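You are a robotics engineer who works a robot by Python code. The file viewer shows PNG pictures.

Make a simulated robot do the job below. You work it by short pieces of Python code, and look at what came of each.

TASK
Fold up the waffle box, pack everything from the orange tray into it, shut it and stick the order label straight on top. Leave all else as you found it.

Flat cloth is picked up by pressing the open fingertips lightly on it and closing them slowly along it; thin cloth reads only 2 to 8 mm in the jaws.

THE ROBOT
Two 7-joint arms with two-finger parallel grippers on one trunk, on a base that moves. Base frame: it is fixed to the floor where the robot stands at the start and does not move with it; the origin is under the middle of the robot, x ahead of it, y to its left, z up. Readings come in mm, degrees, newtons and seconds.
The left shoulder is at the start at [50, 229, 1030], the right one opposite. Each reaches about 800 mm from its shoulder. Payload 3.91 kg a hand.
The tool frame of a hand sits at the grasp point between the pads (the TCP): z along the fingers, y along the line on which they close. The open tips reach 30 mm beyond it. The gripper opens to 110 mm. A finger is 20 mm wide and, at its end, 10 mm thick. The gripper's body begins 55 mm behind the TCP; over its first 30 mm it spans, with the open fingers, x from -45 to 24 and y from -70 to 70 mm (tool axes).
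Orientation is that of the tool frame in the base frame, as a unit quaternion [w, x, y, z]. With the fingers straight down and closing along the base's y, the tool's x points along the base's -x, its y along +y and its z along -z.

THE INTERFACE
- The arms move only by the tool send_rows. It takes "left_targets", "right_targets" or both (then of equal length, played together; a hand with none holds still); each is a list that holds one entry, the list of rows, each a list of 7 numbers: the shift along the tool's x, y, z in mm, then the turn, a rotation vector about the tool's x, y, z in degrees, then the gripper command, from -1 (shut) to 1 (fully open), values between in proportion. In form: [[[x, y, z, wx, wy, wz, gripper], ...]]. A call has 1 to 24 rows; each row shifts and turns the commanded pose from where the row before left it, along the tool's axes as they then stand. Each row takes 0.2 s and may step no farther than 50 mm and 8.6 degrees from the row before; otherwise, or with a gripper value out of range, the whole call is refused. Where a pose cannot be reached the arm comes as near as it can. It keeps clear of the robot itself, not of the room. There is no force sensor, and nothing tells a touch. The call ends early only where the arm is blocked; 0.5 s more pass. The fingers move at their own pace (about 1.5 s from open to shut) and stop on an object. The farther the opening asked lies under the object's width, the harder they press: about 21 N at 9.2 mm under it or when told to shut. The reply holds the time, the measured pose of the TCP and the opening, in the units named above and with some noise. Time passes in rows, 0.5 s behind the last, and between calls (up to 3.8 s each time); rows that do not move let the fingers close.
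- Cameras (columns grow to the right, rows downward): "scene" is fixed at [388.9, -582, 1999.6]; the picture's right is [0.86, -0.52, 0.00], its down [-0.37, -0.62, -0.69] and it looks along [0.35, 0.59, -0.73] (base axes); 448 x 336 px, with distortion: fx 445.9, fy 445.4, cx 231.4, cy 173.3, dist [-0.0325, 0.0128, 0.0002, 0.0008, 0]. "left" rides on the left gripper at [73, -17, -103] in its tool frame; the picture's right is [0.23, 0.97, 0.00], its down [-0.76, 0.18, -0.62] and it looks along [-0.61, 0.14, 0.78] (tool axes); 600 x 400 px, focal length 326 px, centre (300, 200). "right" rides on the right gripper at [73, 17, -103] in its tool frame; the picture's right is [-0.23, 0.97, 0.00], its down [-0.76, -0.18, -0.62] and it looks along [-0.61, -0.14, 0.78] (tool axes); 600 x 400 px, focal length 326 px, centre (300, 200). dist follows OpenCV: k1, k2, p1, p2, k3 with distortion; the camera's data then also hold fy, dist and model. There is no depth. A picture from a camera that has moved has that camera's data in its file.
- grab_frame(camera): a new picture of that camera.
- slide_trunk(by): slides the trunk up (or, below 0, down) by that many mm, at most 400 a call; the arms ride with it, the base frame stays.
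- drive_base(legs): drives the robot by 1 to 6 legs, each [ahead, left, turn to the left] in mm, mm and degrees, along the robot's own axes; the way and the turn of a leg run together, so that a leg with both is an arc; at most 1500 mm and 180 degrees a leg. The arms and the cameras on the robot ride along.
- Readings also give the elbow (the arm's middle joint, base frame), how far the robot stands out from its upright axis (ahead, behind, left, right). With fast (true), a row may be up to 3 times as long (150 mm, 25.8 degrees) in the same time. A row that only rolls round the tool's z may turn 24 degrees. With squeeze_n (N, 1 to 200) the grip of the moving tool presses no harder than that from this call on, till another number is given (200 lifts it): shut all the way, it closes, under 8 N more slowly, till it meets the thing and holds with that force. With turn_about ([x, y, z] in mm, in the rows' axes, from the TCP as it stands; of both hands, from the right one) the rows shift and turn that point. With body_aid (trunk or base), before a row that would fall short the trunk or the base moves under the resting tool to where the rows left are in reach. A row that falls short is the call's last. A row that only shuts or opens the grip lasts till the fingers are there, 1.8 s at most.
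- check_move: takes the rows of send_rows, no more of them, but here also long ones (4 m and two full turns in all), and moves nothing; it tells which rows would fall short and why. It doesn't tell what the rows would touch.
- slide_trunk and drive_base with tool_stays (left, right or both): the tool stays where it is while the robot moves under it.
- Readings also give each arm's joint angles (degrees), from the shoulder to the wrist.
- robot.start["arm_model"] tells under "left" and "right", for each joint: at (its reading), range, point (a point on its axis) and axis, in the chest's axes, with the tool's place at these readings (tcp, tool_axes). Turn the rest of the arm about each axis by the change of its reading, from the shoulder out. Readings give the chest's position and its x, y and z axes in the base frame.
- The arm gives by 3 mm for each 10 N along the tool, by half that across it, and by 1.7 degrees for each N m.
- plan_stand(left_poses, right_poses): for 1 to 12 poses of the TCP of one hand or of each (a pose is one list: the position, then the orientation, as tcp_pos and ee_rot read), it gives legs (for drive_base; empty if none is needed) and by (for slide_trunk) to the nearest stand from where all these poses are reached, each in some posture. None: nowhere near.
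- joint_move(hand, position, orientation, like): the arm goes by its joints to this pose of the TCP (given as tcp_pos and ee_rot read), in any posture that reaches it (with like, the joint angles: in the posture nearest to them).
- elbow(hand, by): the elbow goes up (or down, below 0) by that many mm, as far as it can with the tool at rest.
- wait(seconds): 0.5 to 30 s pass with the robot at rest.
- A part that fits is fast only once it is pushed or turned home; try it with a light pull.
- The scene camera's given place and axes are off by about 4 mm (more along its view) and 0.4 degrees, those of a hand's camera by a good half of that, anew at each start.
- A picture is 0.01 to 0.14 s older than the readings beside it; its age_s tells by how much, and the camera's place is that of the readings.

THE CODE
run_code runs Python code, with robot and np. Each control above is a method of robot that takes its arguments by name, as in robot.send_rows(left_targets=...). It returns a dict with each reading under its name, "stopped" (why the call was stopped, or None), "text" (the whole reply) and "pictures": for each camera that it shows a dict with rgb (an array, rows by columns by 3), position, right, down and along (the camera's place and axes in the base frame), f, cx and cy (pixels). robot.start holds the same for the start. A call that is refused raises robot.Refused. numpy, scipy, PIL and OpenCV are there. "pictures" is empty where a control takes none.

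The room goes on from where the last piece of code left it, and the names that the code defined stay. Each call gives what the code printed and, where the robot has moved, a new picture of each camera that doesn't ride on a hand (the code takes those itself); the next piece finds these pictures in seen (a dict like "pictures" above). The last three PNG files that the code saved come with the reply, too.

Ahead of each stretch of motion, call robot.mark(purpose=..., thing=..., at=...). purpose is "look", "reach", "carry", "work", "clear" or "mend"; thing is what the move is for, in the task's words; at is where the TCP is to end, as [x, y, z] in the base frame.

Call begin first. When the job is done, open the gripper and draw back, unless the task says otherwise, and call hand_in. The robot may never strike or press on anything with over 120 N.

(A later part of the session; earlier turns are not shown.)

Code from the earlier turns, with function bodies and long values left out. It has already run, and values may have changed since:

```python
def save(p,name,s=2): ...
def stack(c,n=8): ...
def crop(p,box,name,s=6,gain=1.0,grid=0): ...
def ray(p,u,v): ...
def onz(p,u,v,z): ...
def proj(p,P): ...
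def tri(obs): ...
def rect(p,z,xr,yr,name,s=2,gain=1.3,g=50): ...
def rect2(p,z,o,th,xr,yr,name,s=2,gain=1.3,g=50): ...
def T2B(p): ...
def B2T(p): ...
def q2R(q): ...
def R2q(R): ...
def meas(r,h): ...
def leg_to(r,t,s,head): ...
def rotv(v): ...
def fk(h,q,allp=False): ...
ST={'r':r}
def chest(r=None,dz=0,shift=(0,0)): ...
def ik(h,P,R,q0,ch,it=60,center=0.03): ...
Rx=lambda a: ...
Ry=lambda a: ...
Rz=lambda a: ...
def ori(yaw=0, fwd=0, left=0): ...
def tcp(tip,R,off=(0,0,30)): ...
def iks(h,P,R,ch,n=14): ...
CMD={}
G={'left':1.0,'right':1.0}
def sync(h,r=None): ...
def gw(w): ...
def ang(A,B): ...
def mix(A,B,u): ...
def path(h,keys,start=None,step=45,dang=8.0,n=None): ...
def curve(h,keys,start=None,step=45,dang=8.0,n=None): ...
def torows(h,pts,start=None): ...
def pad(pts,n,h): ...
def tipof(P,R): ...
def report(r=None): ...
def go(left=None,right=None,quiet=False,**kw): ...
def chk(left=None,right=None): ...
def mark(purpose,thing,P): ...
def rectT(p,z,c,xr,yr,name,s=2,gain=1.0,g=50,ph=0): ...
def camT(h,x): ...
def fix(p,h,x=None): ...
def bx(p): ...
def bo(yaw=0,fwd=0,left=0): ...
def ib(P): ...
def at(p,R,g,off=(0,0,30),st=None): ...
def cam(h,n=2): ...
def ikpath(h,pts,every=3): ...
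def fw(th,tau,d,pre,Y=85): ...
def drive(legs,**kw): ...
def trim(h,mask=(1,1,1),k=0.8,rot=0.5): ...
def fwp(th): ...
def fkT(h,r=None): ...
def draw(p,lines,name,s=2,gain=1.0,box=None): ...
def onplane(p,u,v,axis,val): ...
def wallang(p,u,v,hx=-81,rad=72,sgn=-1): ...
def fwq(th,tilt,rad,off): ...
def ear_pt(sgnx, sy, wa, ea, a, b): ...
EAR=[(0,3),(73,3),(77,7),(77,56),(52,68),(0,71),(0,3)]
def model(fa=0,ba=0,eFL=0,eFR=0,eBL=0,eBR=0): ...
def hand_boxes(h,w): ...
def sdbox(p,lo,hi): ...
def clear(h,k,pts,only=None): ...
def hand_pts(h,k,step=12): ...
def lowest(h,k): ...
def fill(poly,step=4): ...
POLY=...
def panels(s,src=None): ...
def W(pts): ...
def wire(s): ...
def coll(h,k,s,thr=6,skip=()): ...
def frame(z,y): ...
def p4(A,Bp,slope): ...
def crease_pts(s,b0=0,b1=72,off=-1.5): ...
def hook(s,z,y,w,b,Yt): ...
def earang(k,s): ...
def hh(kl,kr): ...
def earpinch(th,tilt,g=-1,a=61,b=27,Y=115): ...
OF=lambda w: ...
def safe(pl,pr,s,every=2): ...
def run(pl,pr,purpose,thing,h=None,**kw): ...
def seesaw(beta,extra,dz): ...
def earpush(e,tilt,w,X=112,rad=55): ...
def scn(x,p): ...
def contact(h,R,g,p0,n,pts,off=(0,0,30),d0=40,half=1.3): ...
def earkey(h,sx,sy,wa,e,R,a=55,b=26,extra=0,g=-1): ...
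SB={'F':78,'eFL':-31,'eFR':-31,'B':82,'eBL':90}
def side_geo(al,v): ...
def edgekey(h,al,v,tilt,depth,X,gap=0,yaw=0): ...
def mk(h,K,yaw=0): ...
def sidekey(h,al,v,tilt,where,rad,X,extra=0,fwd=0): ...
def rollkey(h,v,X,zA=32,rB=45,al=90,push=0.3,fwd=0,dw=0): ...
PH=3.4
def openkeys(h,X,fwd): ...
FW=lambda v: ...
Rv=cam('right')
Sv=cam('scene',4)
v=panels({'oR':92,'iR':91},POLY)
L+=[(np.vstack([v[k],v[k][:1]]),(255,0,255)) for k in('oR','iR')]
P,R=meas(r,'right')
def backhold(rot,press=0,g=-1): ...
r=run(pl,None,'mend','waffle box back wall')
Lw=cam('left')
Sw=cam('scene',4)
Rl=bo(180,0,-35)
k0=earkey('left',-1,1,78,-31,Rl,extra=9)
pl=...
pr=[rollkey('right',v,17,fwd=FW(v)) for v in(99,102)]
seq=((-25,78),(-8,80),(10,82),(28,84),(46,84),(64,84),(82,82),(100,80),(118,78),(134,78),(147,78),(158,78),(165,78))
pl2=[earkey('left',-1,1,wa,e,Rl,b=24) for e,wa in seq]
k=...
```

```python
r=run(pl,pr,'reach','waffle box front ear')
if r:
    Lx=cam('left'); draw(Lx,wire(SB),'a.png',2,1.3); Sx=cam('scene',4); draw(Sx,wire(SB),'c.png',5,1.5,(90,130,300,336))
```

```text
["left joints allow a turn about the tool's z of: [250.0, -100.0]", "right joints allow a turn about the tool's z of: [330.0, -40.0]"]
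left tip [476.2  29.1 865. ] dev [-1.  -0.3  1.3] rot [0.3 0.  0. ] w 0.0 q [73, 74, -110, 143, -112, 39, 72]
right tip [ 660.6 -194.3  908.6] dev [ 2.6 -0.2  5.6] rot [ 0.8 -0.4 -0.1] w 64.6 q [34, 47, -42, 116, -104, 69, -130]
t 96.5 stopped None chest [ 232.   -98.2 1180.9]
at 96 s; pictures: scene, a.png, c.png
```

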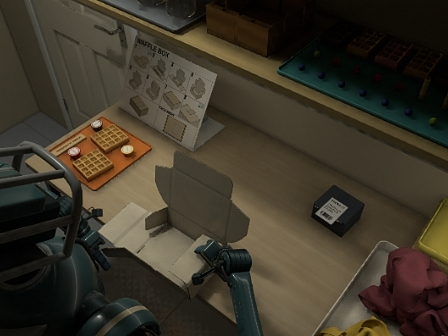

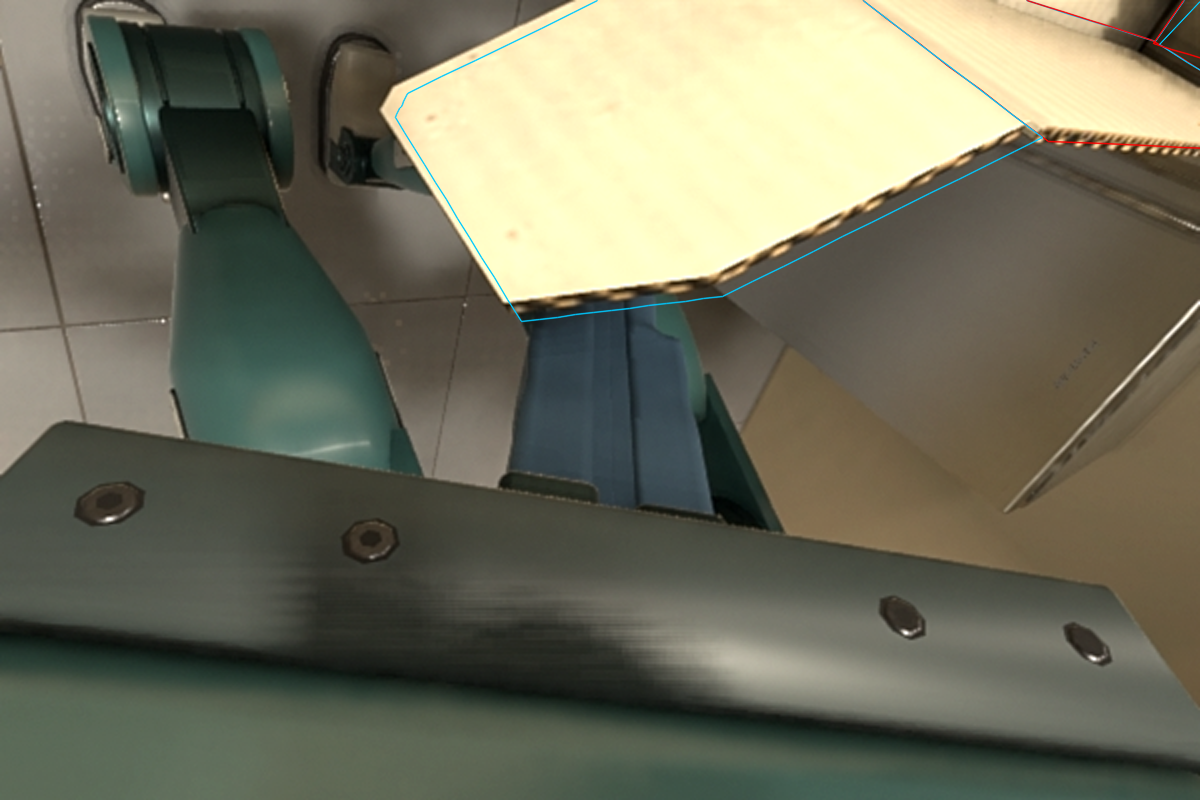

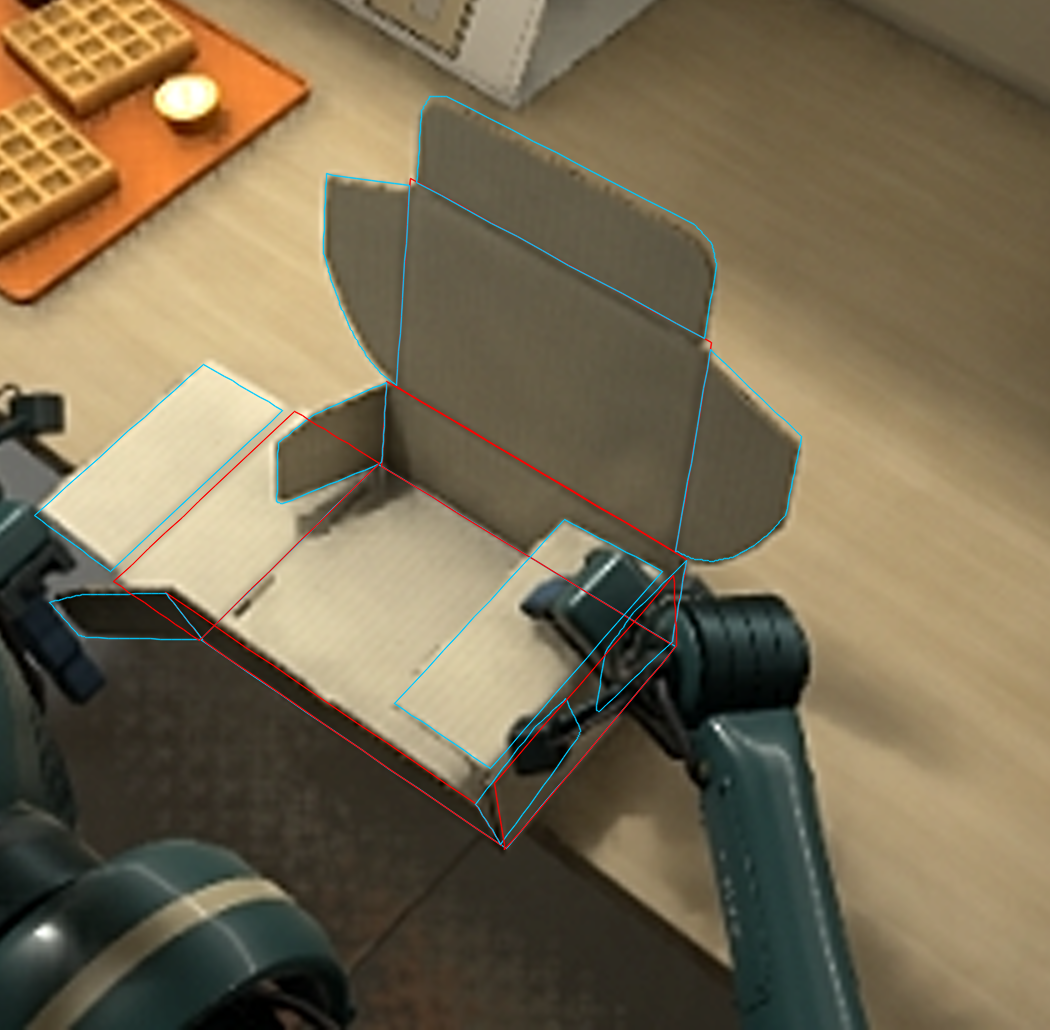

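```python
trim('left')
seq=((-25,78),(-8,80),(10,81),(28,82),(46,82),(64,82),(82,81),(100,80),(118,78),(134,78),(147,78),(156,78),(163,78))
pl2=[earkey('left',-1,1,wa,e,Rl,b=24) for e,wa in seq]
SB.update(eFL=81)
Rb=bo(180,20,-32)
sq=(74,92,110,126,140,152,163)
pl4=[earkey('left',1,1,77,e,Rb,b=24,extra=5 if e==74 else 0) for e in sq]
pl3=curve('left',[at((-34,98,37),bo(180,4,-35),-1),at((-15,143,36),bo(180,12,-34),-1),at((12,158,35),bo(180,18,-33),-1),pl4[0]],start=pl2[-1],step=30)
for k,e in zip(pl4,sq): print(e,ib(tipof(*k[:2])).round(),min(lowest('left',k).values()),coll('left',k,{**SB,'eBL':e},12,skip=('eBL',)),clear('left',k,W(panels({'B':77,'eBL':e})['eBL']))['body'],hh(k,(*CMD['right'],G['right'])))
safe(pl3[2:],None,SB,1); print([ib(tipof(*k[:2])).round().tolist() for k in pl3])
```

```text
74 [ 40. 147.  36.] 27.9 {} 55.0 193.0
92 [ 33. 123.  38.] 29.6 {} 57.4 173.0
110 [ 33. 105.  38.] 29.5 {} 61.6 156.3
126 [37. 91. 37.] 28.6 {} 62.5 142.4
140 [44. 80. 35.] 27.0 {'eFL': {'body': 7.0}} 62.4 130.1
152 [53. 71. 33.] 25.0 {'eFL': {'body': 2.0}} 58.7 119.5
163 [61. 65. 31.] 22.9 {'eFL': {'body': 6.9}, 'wL': {'cam': 3.7}} 50.6 111.7
rows 3 hand-hand 193.0 low {'left': 27.0, 'right': 1000000000.0} near {('left', 'eBL'): (5.6, 'f+', 2)}
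[[-40.0, 88.0, 36.0], [-27.0, 115.0, 37.0], [-15.0, 143.0, 36.0], [13.0, 158.0, 35.0], [40.0, 147.0, 36.0]]
at 96 s; pictures: none, as the robot has not moved
```

```python
import inspect
for nm,p in(('pl2',pl2),('pl3',pl3),('pl4',pl4)):
    print(nm)
    for k in p: print(ib(tipof(k[0],k[1])).round(1),(Rz(-PH)@k[1])[:,2].round(2),k[2])
report()
ps=cam('scene',3); pL=cam('left'); pR=cam('right')
save(ps,'s.png'); save(pL,'l.png'); save(pR,'r.png')
```

```text
pl2
[-135.9  151.6   14.9] [ 0.   -0.57 -0.82] -1
[-112.6  166.4   20.8] [ 0.   -0.57 -0.82] -1
[-90.4 171.7  24.8] [ 0.   -0.57 -0.82] -1
[-70.7 169.8  27.7] [ 0.   -0.57 -0.82] -1
[-54.1 162.4  30. ] [ 0.   -0.57 -0.82] -1
[-40.7 149.8  31.9] [ 0.   -0.57 -0.82] -1
[-32.4 132.2  34. ] [ 0.   -0.57 -0.82] -1
[-30.1 116.   35.3] [ 0.   -0.57 -0.82] -1
[-33.1  99.7  36.7] [ 0.   -0.57 -0.82] -1
[-39.3  85.4  35.4] [ 0.   -0.57 -0.82] -1
[-46.5  75.8  33.9] [ 0.   -0.57 -0.82] -1
[-53.8  69.5  32.3] [ 0.   -0.57 -0.82] -1
[-59.5  65.9  31.1] [ 0.   -0.57 -0.82] -1
pl3
[-40.   88.2  36.3] [ 0.05 -0.57 -0.82] -1
[-26.9 115.3  36.8] [ 0.12 -0.56 -0.82] -1
[-14.8 143.2  36. ] [ 0.21 -0.55 -0.81] -1
[ 12.6 158.   35. ] [ 0.31 -0.52 -0.8 ] -1
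[ 39.8 147.2  36.1] [ 0.34 -0.5  -0.8 ] -1
pl4
[ 39.8 147.2  36.1] [ 0.34 -0.5  -0.8 ] -1
[ 32.6 123.4  37.8] [ 0.34 -0.5  -0.8 ] -1
[ 33.  105.   37.7] [ 0.34 -0.5  -0.8 ] -1
[37.1 91.2 36.8] [ 0.34 -0.5  -0.8 ] -1
[43.9 80.  35.2] [ 0.34 -0.5  -0.8 ] -1
[52.6 71.3 33.2] [ 0.34 -0.5  -0.8 ] -1
[61.5 65.4 31.1] [ 0.34 -0.5  -0.8 ] -1
left tip [476.2  29.1 865. ] dev [-0.2 -0.1  0.3] rot [0.1 0.  0. ] w 0.0 q [73, 74, -110, 143, -112, 39, 72]
right tip [ 660.6 -194.3  908.6] dev [ 2.6 -0.2  5.6] rot [ 0.8 -0.4 -0.1] w 64.6 q [34, 47, -42, 116, -104, 69, -130]
t 96.5 stopped None chest [ 232.   -98.2 1180.9]
at 96 s; pictures: s.png, l.png, r.png
```

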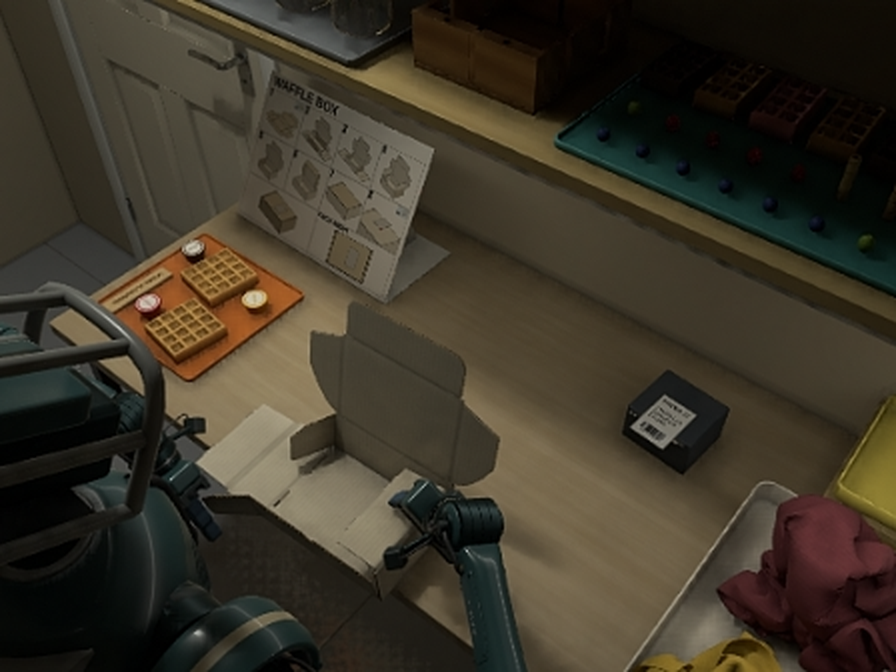

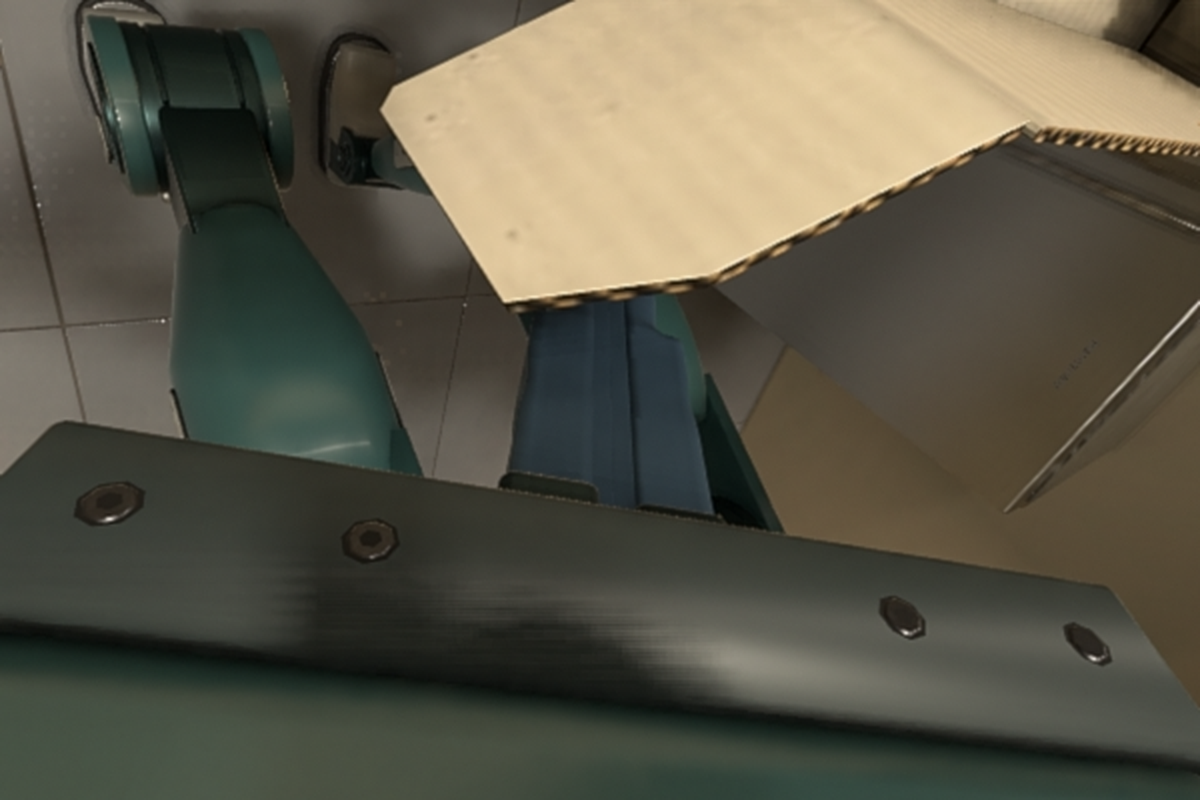

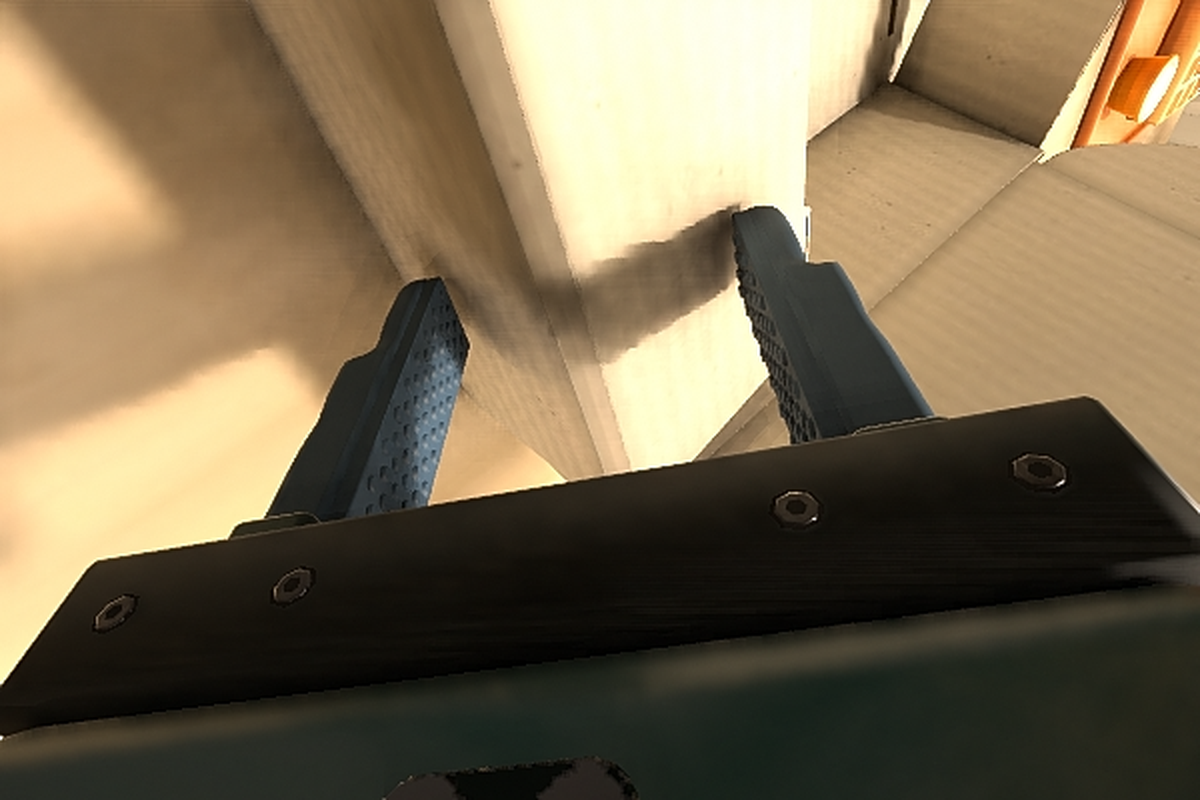

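```python
s=dict(SB); s['eFL']=-31
draw(pL,wire(s),'l.png',2)
draw(ps,wire(s),'s.png',5,1.8,(80,130,280,320))
print(coll('left',(*CMD['left'],-1),s,thr=25))
```

```text
{'eFL': {'f+': 14.6, 'f-': 9.7}}
at 96 s; pictures: l.png, s.png
```

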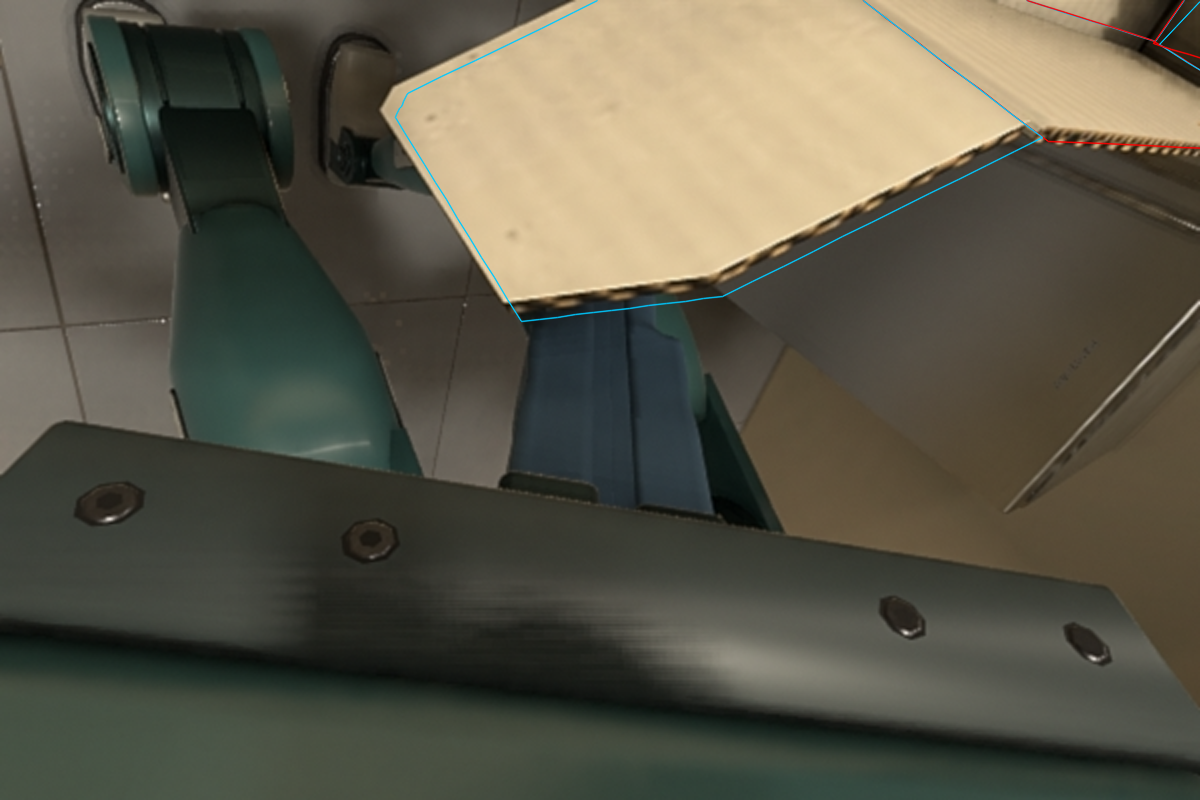

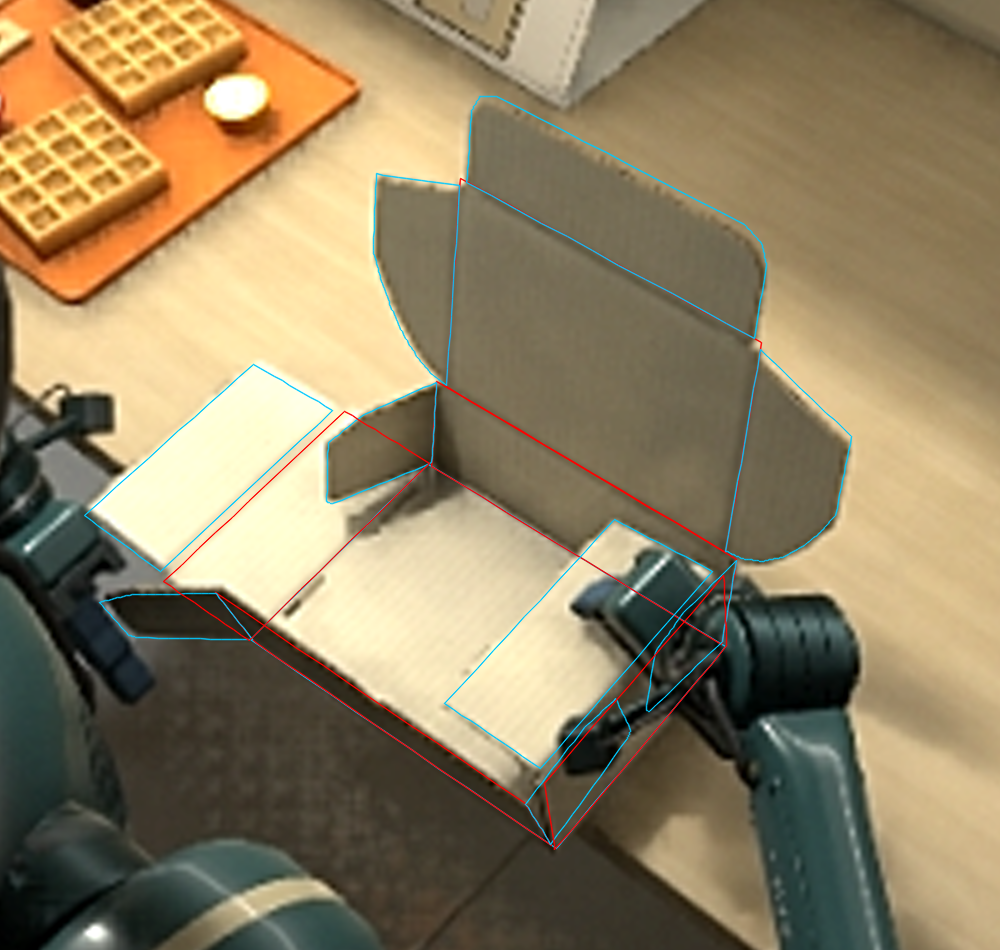

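```python
r=run(pl2+pl3[:3],None,'work','waffle box (left front ear)')
pL=cam('left'); ps=cam('scene',3)
s=dict(SB)
draw(pL,wire(s),'l.png',2)
draw(ps,wire(s),'s.png',5,1.8,(80,130,280,320))
```

```text
["left joints allow a turn about the tool's z of: [260.0, -100.0]"]
left tip [612.7  40.9 887. ] dev [0.5 0.1 0.9] rot [-0.4 -0.2 -0.2] w 0.0 q [80, 66, -105, 128, -107, 38, 70]
right tip [ 659.9 -194.4  906. ] dev [ 2.  -0.2  3.1] rot [ 0.8 -0.2 -0.1] w 64.7 q [34, 47, -42, 116, -105, 69, -130]
t 100.2 stopped None chest [ 232.2  -98.3 1185.4]
at 100 s; pictures: scene, l.png, s.png
```

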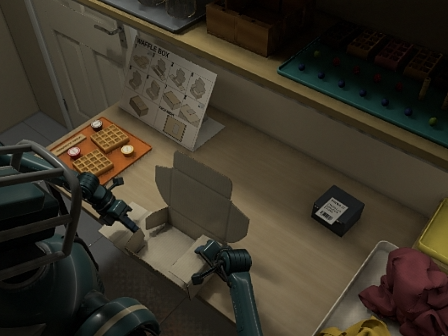

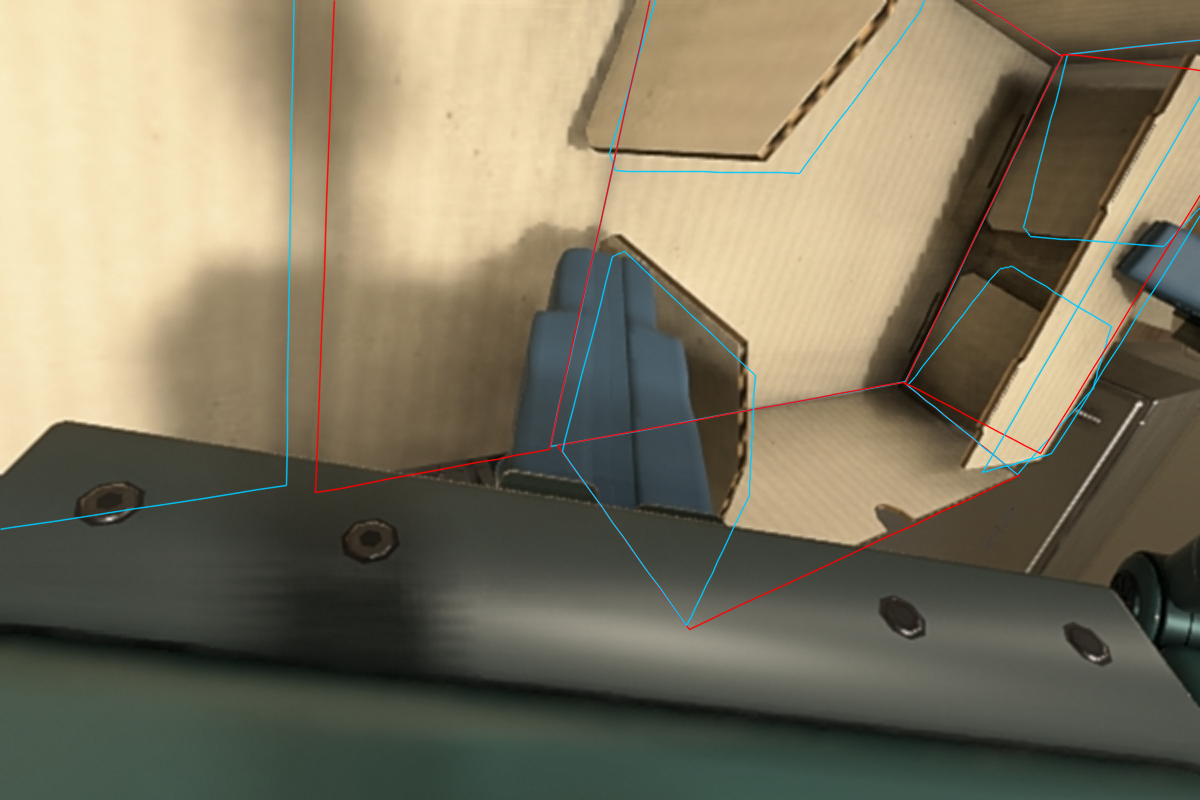

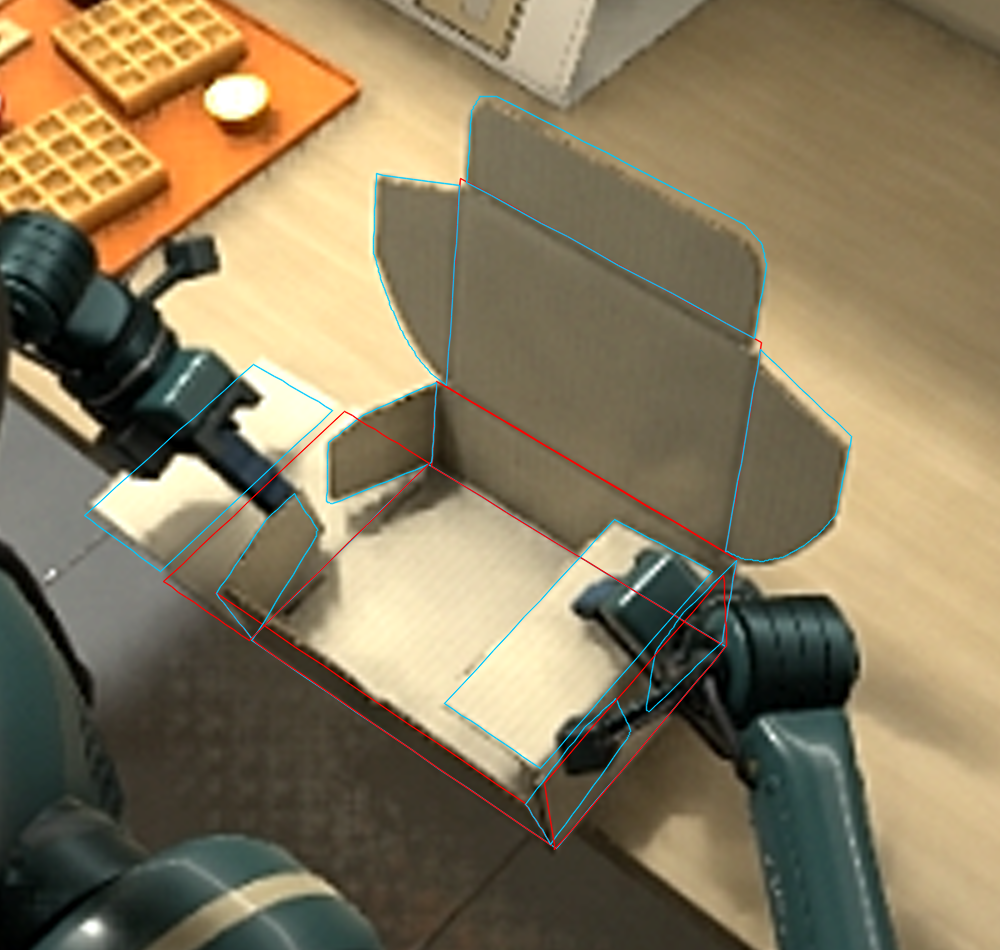

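```python
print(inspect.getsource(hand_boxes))
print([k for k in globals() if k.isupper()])
print(OUT['ear'] if 'OUT' in globals() else None)
# measure right ears' bottom corners on Y=-115 and left ears in the last left picture
for uv in[(988,228),(975,273),(963,276)]:
    print(uv,onplane(pL,(uv[0]+.5)/2-.5,(uv[1]+.5)/2-.5,1,-115))
from scipy.optimize import least_squares
def fit_ear(p,sx,sy,obs,x0):
    f=lambda x:np.concatenate([proj(p,T2B(bx(ear_pt(sx,sy,x[0],x[1],a,b))))[0]-((np.array(uv)+.5)/2-.5) for (a,b),uv in obs])
    o=least_squares(f,x0); return o.x.round(1),o.fun.round(1)
```

```text
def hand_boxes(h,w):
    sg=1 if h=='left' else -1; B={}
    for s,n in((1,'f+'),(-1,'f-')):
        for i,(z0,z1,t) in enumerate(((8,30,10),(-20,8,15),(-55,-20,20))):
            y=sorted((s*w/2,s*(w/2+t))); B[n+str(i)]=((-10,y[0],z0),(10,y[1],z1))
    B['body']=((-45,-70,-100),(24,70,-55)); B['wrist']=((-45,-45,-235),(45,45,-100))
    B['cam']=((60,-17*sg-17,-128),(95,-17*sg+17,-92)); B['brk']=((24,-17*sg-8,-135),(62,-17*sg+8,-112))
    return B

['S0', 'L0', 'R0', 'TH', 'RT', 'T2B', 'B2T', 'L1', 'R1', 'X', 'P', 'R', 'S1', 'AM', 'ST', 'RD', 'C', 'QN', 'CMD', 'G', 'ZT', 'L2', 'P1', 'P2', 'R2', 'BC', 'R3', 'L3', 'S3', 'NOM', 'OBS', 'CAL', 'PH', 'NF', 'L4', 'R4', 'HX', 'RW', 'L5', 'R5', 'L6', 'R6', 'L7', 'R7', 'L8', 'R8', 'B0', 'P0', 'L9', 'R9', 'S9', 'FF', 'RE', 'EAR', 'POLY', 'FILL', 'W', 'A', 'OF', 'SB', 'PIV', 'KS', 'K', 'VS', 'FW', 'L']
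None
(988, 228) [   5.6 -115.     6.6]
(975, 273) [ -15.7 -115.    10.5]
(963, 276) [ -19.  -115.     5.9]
at 100 s; pictures: none, as the robot has not moved
```

```python
print(POLY['ear'],EAR)
print('back',fit_ear(pL,1,1,[((77,52),(766,158)),((77,4),(592,150))],[77,74]))
print('front',fit_ear(pL,-1,1,[((77,52),(747,343)),((77,4),(619,236))],[78,81]))
for z0,X0,s in((27,5,dict(SB,eFL=90,eBL=90)),(9,5,dict(SB,F=90,B=90,eFL=90,eBL=90))):
    for w in(60,3):
        k=at([X0,115,z0],bo(180,20,0),gw(w)); print(z0,w,coll('left',k,s,thr=10),lowest('left',k))
q,e,m=ik('left',k[0],k[1],ST['r']['left_joint angles'],chest()); print(q.round(0),e,m.round(0))
```

```text
[(0, 3), (73, 3), (77, 7), (77, 56), (52, 68), (0, 71)] [(0, 3), (73, 3), (77, 7), (77, 56), (52, 68), (0, 71), (0, 3)]
back (array([76.6, 69.4]), array([-0.4, -1.5, -1.2,  4.3]))
front (array([80.7, 82.9]), array([-0.3, -0.1,  0.3,  0.3]))
27 60 {} {'f+': 23.6, 'f-': 23.6, 'body': 91.5, 'wrist': 133.8, 'cam': 162.2, 'brk': 168.6}
27 3 {'eFL': {'f+': 1.5, 'f-': 1.5}, 'eBL': {'f+': 1.5, 'f-': 1.5}} {'f+': 23.6, 'f-': 23.6, 'body': 91.5, 'wrist': 133.8, 'cam': 162.2, 'brk': 168.6}
9 60 {'base': {'f+': 4.1}, 'eFL': {'body': 1.9}, 'oL': {'f-': 4.4}} {'f+': 5.6, 'f-': 5.6, 'body': 73.5, 'wrist': 115.8, 'cam': 144.2, 'brk': 150.6}
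9 3 {'base': {'f+': 4.1, 'f-': 4.1}, 'eFL': {'f+': 1.5, 'f-': 1.5, 'body': 1.9}, 'eBL': {'f+': 1.5, 'f-': 1.5}, 'oL': {'f+': 6.1, 'f-': 4.1}} {'f+': 5.6, 'f-': 5.6, 'body': 73.5, 'wrist': 115.8, 'cam': 144.2, 'brk': 150.6}
[  79.   37. -103.  123. -129.   80.   96.] 3.105194799830863e-13 [91. 60. 44. 21. 35. 35. 76.]
at 100 s; pictures: none, as the robot has not moved
```

```python
SB.update(F=80,eFL=83,B=77,eBL=69)
a=pl3[3:]+pl4[1:]
R4=pl4[-1][1]
ret=curve('left',[at([44,84,41],R4,-1),at([30,115,58],bo(180,20,-27),-1),at([14,128,88],bo(180,20,-14),-1),at([-16,121,92],bo(180,20,0),gw(56))],start=a[-1])
safe(a[:2],None,SB,1); s2=dict(SB,eBL=150); safe(a[2:],None,s2,1); safe(ret,None,dict(SB,eBL=82),1)
for k in ret: print(ib(tipof(k[0],k[1])).round(1),round(k[2],2),coll('left',k,dict(SB,eBL=82),thr=5))
chk(a+ret)
```

```text
rows 2 hand-hand 193.0 low {'left': 27.0, 'right': 1000000000.0} near {('left', 'eBL'): (0.7, 'f+', 1)}
rows 6 hand-hand 111.7 low {'left': 22.9, 'right': 1000000000.0} near {('left', 'eFL'): (4.5, 'body', 4), ('left', 'eBL'): (-4.8, 'f+', 5), ('left', 'wL'): (3.7, 'cam', 5)}
rows 5 hand-hand 139.3 low {'left': 39.3, 'right': 1000000000.0} near {('left', 'eBL'): (-5.7, 'f-', 0)}
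[37.7 97.8 47.3] -1 {'eBL': {'f-': -5.7}}
[ 24.7 120.1  68.5] -1 {'eBL': {'f+': 0.7, 'f-': -4.6}}
[ 16.1 127.1  86.8] -1 {}
[  2.4 128.1  90.6] 0.02 {}
[-16. 121.  92.] 0.02 {}
13 rows: every row is in reach
at 100 s; pictures: scene
```

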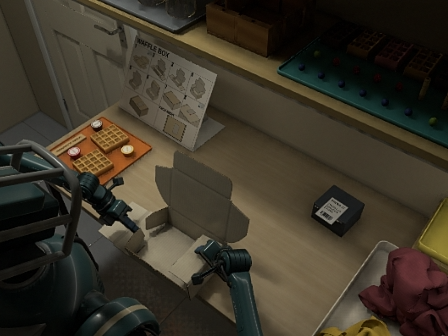

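```python
r=run(a+ret,None,'work','waffle box (left back ear)')
SB.update(eBL=81)
pL=cam('left'); ps=cam('scene',3)
draw(pL,wire(SB),'l.png',2)
draw(ps,wire(SB),'s.png',5,1.8,(80,130,280,320))
```

```text
["left joints allow a turn about the tool's z of: [280.0, -80.0]"]
left tip [615.   21.7 940.7] dev [ 2.7  3.2 -1.3] rot [-0.5  0.2 -0.3] w 55.9 q [95, 39, -103, 132, -114, 82, 98]
right tip [ 658.9 -193.9  906.5] dev [1.  0.3 3.6] rot [ 0.7 -0.2 -0.1] w 64.6 q [34, 47, -42, 116, -105, 69, -130]
t 104.0 stopped None chest [ 232.3  -98.2 1183.4]
at 104 s; pictures: scene, l.png, s.png
```

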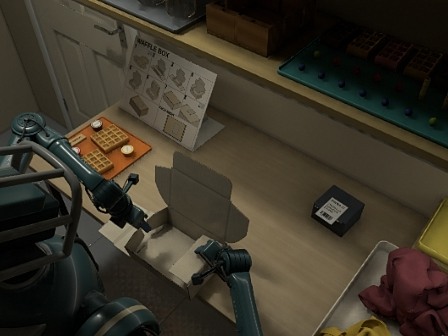

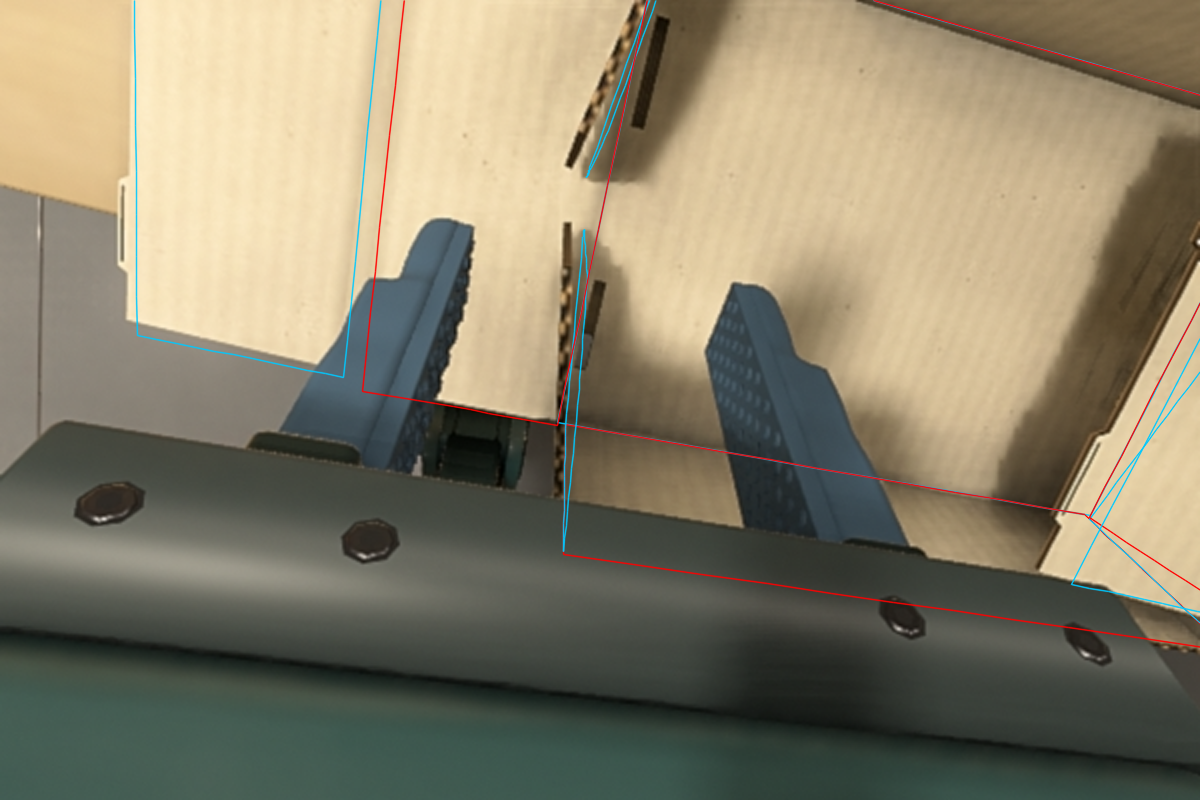

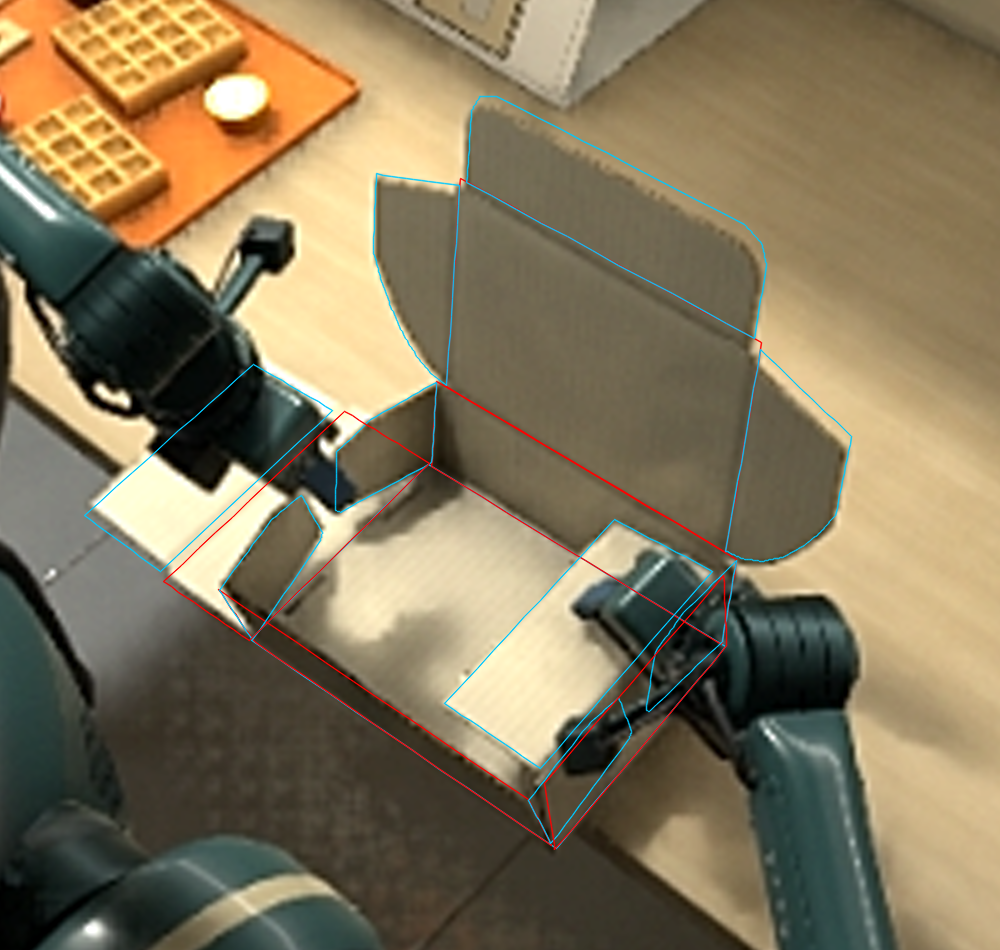

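```python
h2=lambda u,v:((u+.5)/2-.5,(v+.5)/2-.5)
print('back tip',onplane(pL,*h2(569,166),2,26),'front tip',onplane(pL,*h2(567,223),2,23))
print('slots',[onplane(pL,*h2(*uv),2,2.6) for uv in[(638,128),(662,18),(599,281),(581,369)]])
print('corner',onplane(pL,*h2(127,318),2,2.6),onplane(pL,*h2(557,420),2,2.6))
P,R=meas(ST['r'],'left')
for sgn in(1,-1):
    print(proj(pL,T2B(P+R@np.array([10,sgn*55.9/2,30]))).round(1)*2+.5,proj(pL,T2B(P+R@np.array([-10,sgn*55.9/2,30]))).round(1)*2+.5)
crop(pL,(230,50,390,200),'c.png',6)
```

```text
back tip [ 10.4 132.8  26. ] front tip [ -6.2 130.   23. ]
slots [array([ 27.2, 112.1,   2.6]), array([ 60.1, 112.1,   2.6]), array([-24.9, 114. ,   2.6]), array([-58.1, 113.6,   2.6])]
corner [-70.1 270.5   2.6] [-79.7 118.4   2.6]
[[732.5 272.1]] [[702.5 346.1]]
[[476.5 214.7]] [[466.3 297.5]]
at 104 s; pictures: c.png
```

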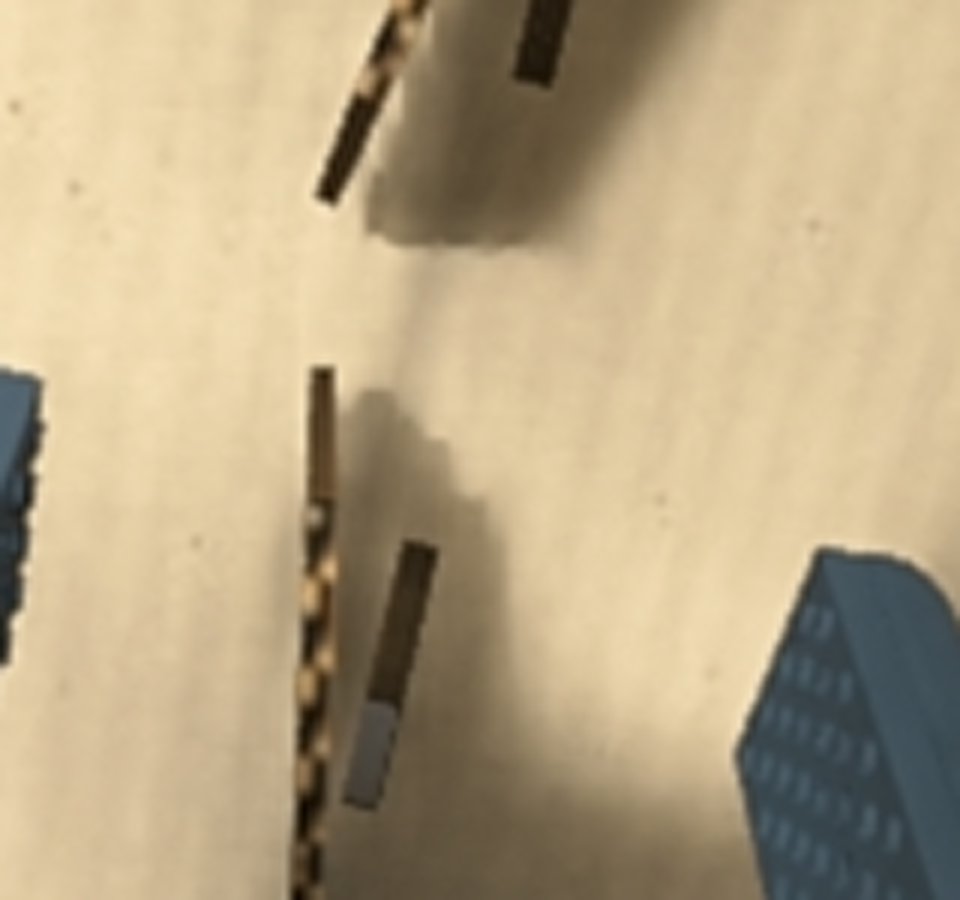

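```python
trim('left')
Rp=bo(180,20,0)
pl=path('left',[at([7.5,120,26],Rp,gw(52),st=30),at([7.5,116,26],Rp,-1)])
pl+= [pl[-1]]*2
r=run(pl,None,'reach','waffle box (both left ears)',squeeze_n=8)
pL=cam('left'); SB.update(eFL=90,eBL=90)
draw(pL,wire(SB),'l.png',2)
print(ib(tipof(*meas(r,'left'))))
```

```text
["left joints allow a turn about the tool's z of: [290.0, -120.0]"]
left tip [633.9  16.3 877. ] dev [-2.3  0.9  1. ] rot [ 0.1 -0.2  0.2] w 27.9 q [88, 36, -108, 125, -123, 78, 99]
right tip [ 658.9 -193.9  906.3] dev [1.  0.3 3.4] rot [ 0.6 -0.2 -0.2] w 64.5 q [34, 47, -42, 116, -105, 69, -130]
t 105.8 stopped None chest [ 231.6  -98.9 1180.9]
[  5.33083009 117.14607613  27.03809253]
at 107 s; pictures: scene, l.png
```

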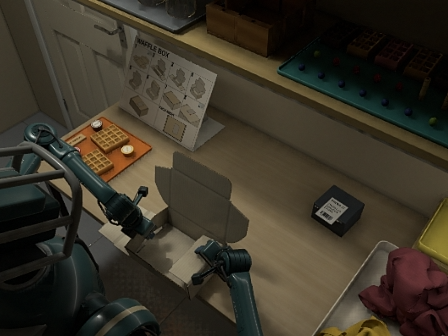

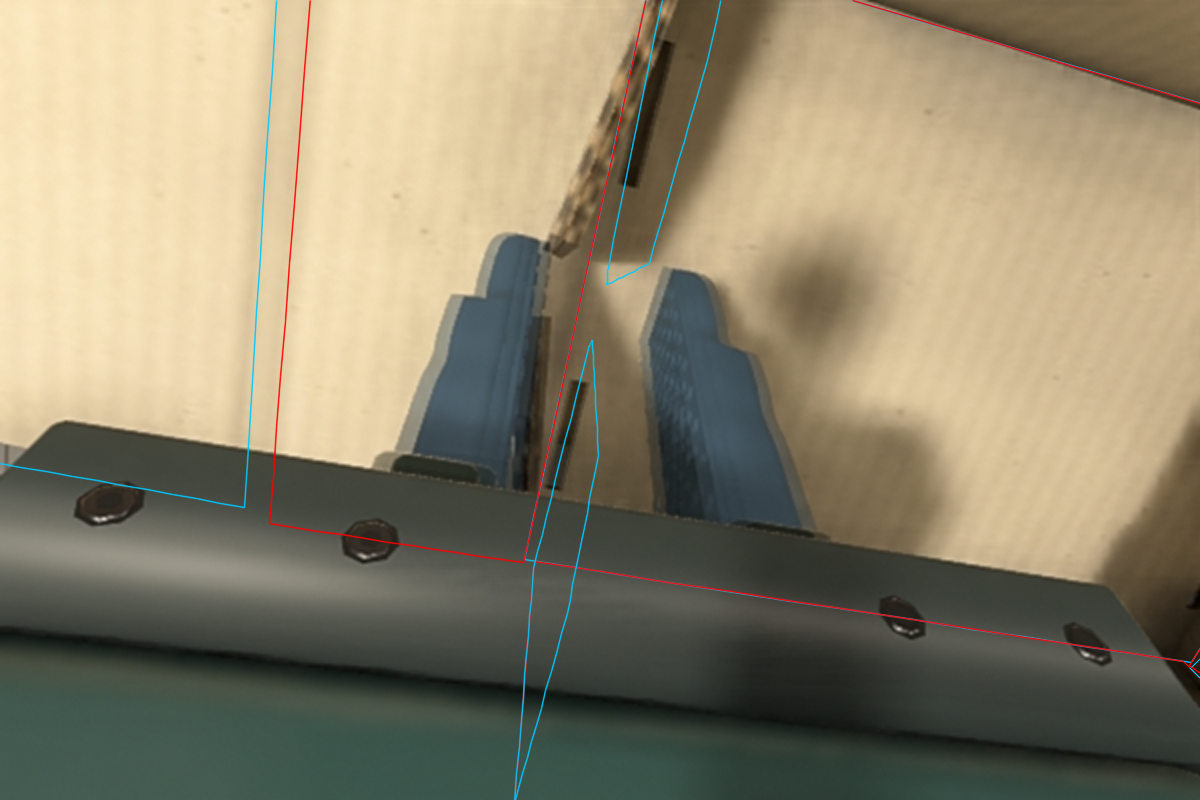

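```python
r=robot.wait(seconds=0.5); ST['r']=r; report()
pL=cam('left'); crop(pL,(200,60,420,270),'c.png',5)
print(ib(tipof(*meas(r,'left'))))
```

```text
left tip [634.2  15.9 877.2] dev [-2.   0.7  1.2] rot [-0.1 -0.1 -0. ] w 2.6 q [88, 36, -108, 125, -123, 77, 99]
right tip [ 659.  -193.9  906.1] dev [1.1 0.3 3.2] rot [ 0.6 -0.2 -0.2] w 64.4 q [34, 47, -42, 116, -105, 69, -130]
t 107.5 stopped None chest [ 231.6  -98.8 1180.9]
[  5.62684548 116.76587421  27.22692596]
at 108 s; pictures: scene, c.png
```

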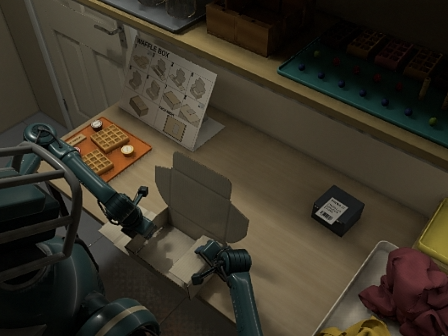

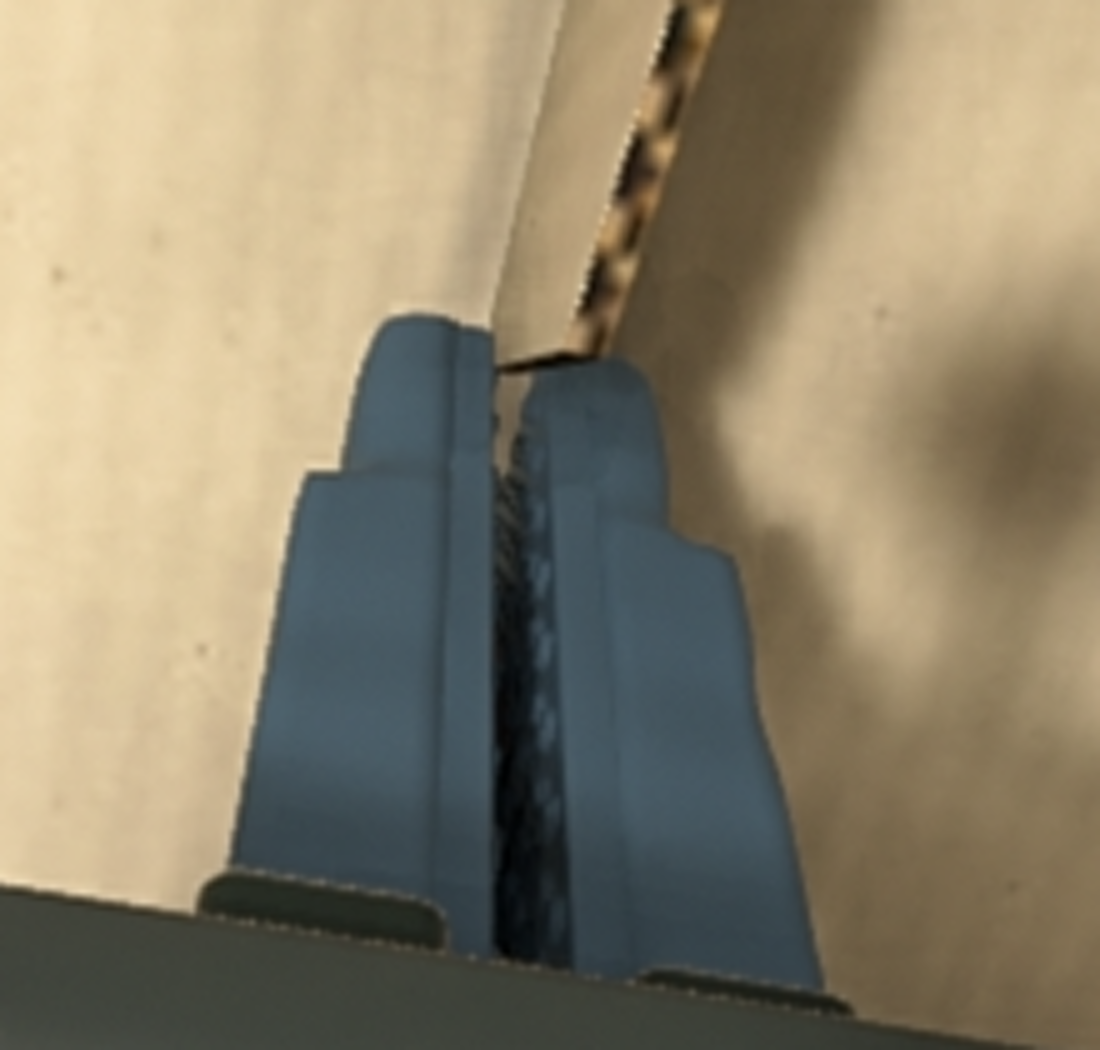

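```python
pl=path('left',[at([7.5,115.5,9],Rp,-1,st=6)])
r=run(pl,None,'work','waffle box (front and back walls)')
pL=cam('left'); pR=cam('right'); ps=cam('scene',3)
SB.update(F=89,B=89,iR=102)
draw(pL,wire(SB),'l.png',2); draw(pR,wire(SB),'r.png',2)
draw(ps,wire(SB),'s.png',5,1.8,(80,130,280,320))
print(ib(tipof(*meas(r,'left'))))
```

```text
["left joints allow a turn about the tool's z of: [290.0, -120.0]"]
left tip [633.9  13.4 863.6] dev [-2.4 -1.2  4.6] rot [-0.2 -0.2 -0.1] w 2.7 q [86, 35, -110, 124, -126, 76, 100]
right tip [ 659.3 -195.8  902.1] dev [ 1.4 -1.3 -0.6] rot [-0.1 -0.4  0. ] w 65.8 q [34, 47, -43, 116, -106, 69, -130]
t 108.8 stopped None chest [ 232.2  -99.1 1183.3]
[  5.1665491  114.28674304  13.64359435]
at 109 s; pictures: scene, l.png, r.png, s.png
```

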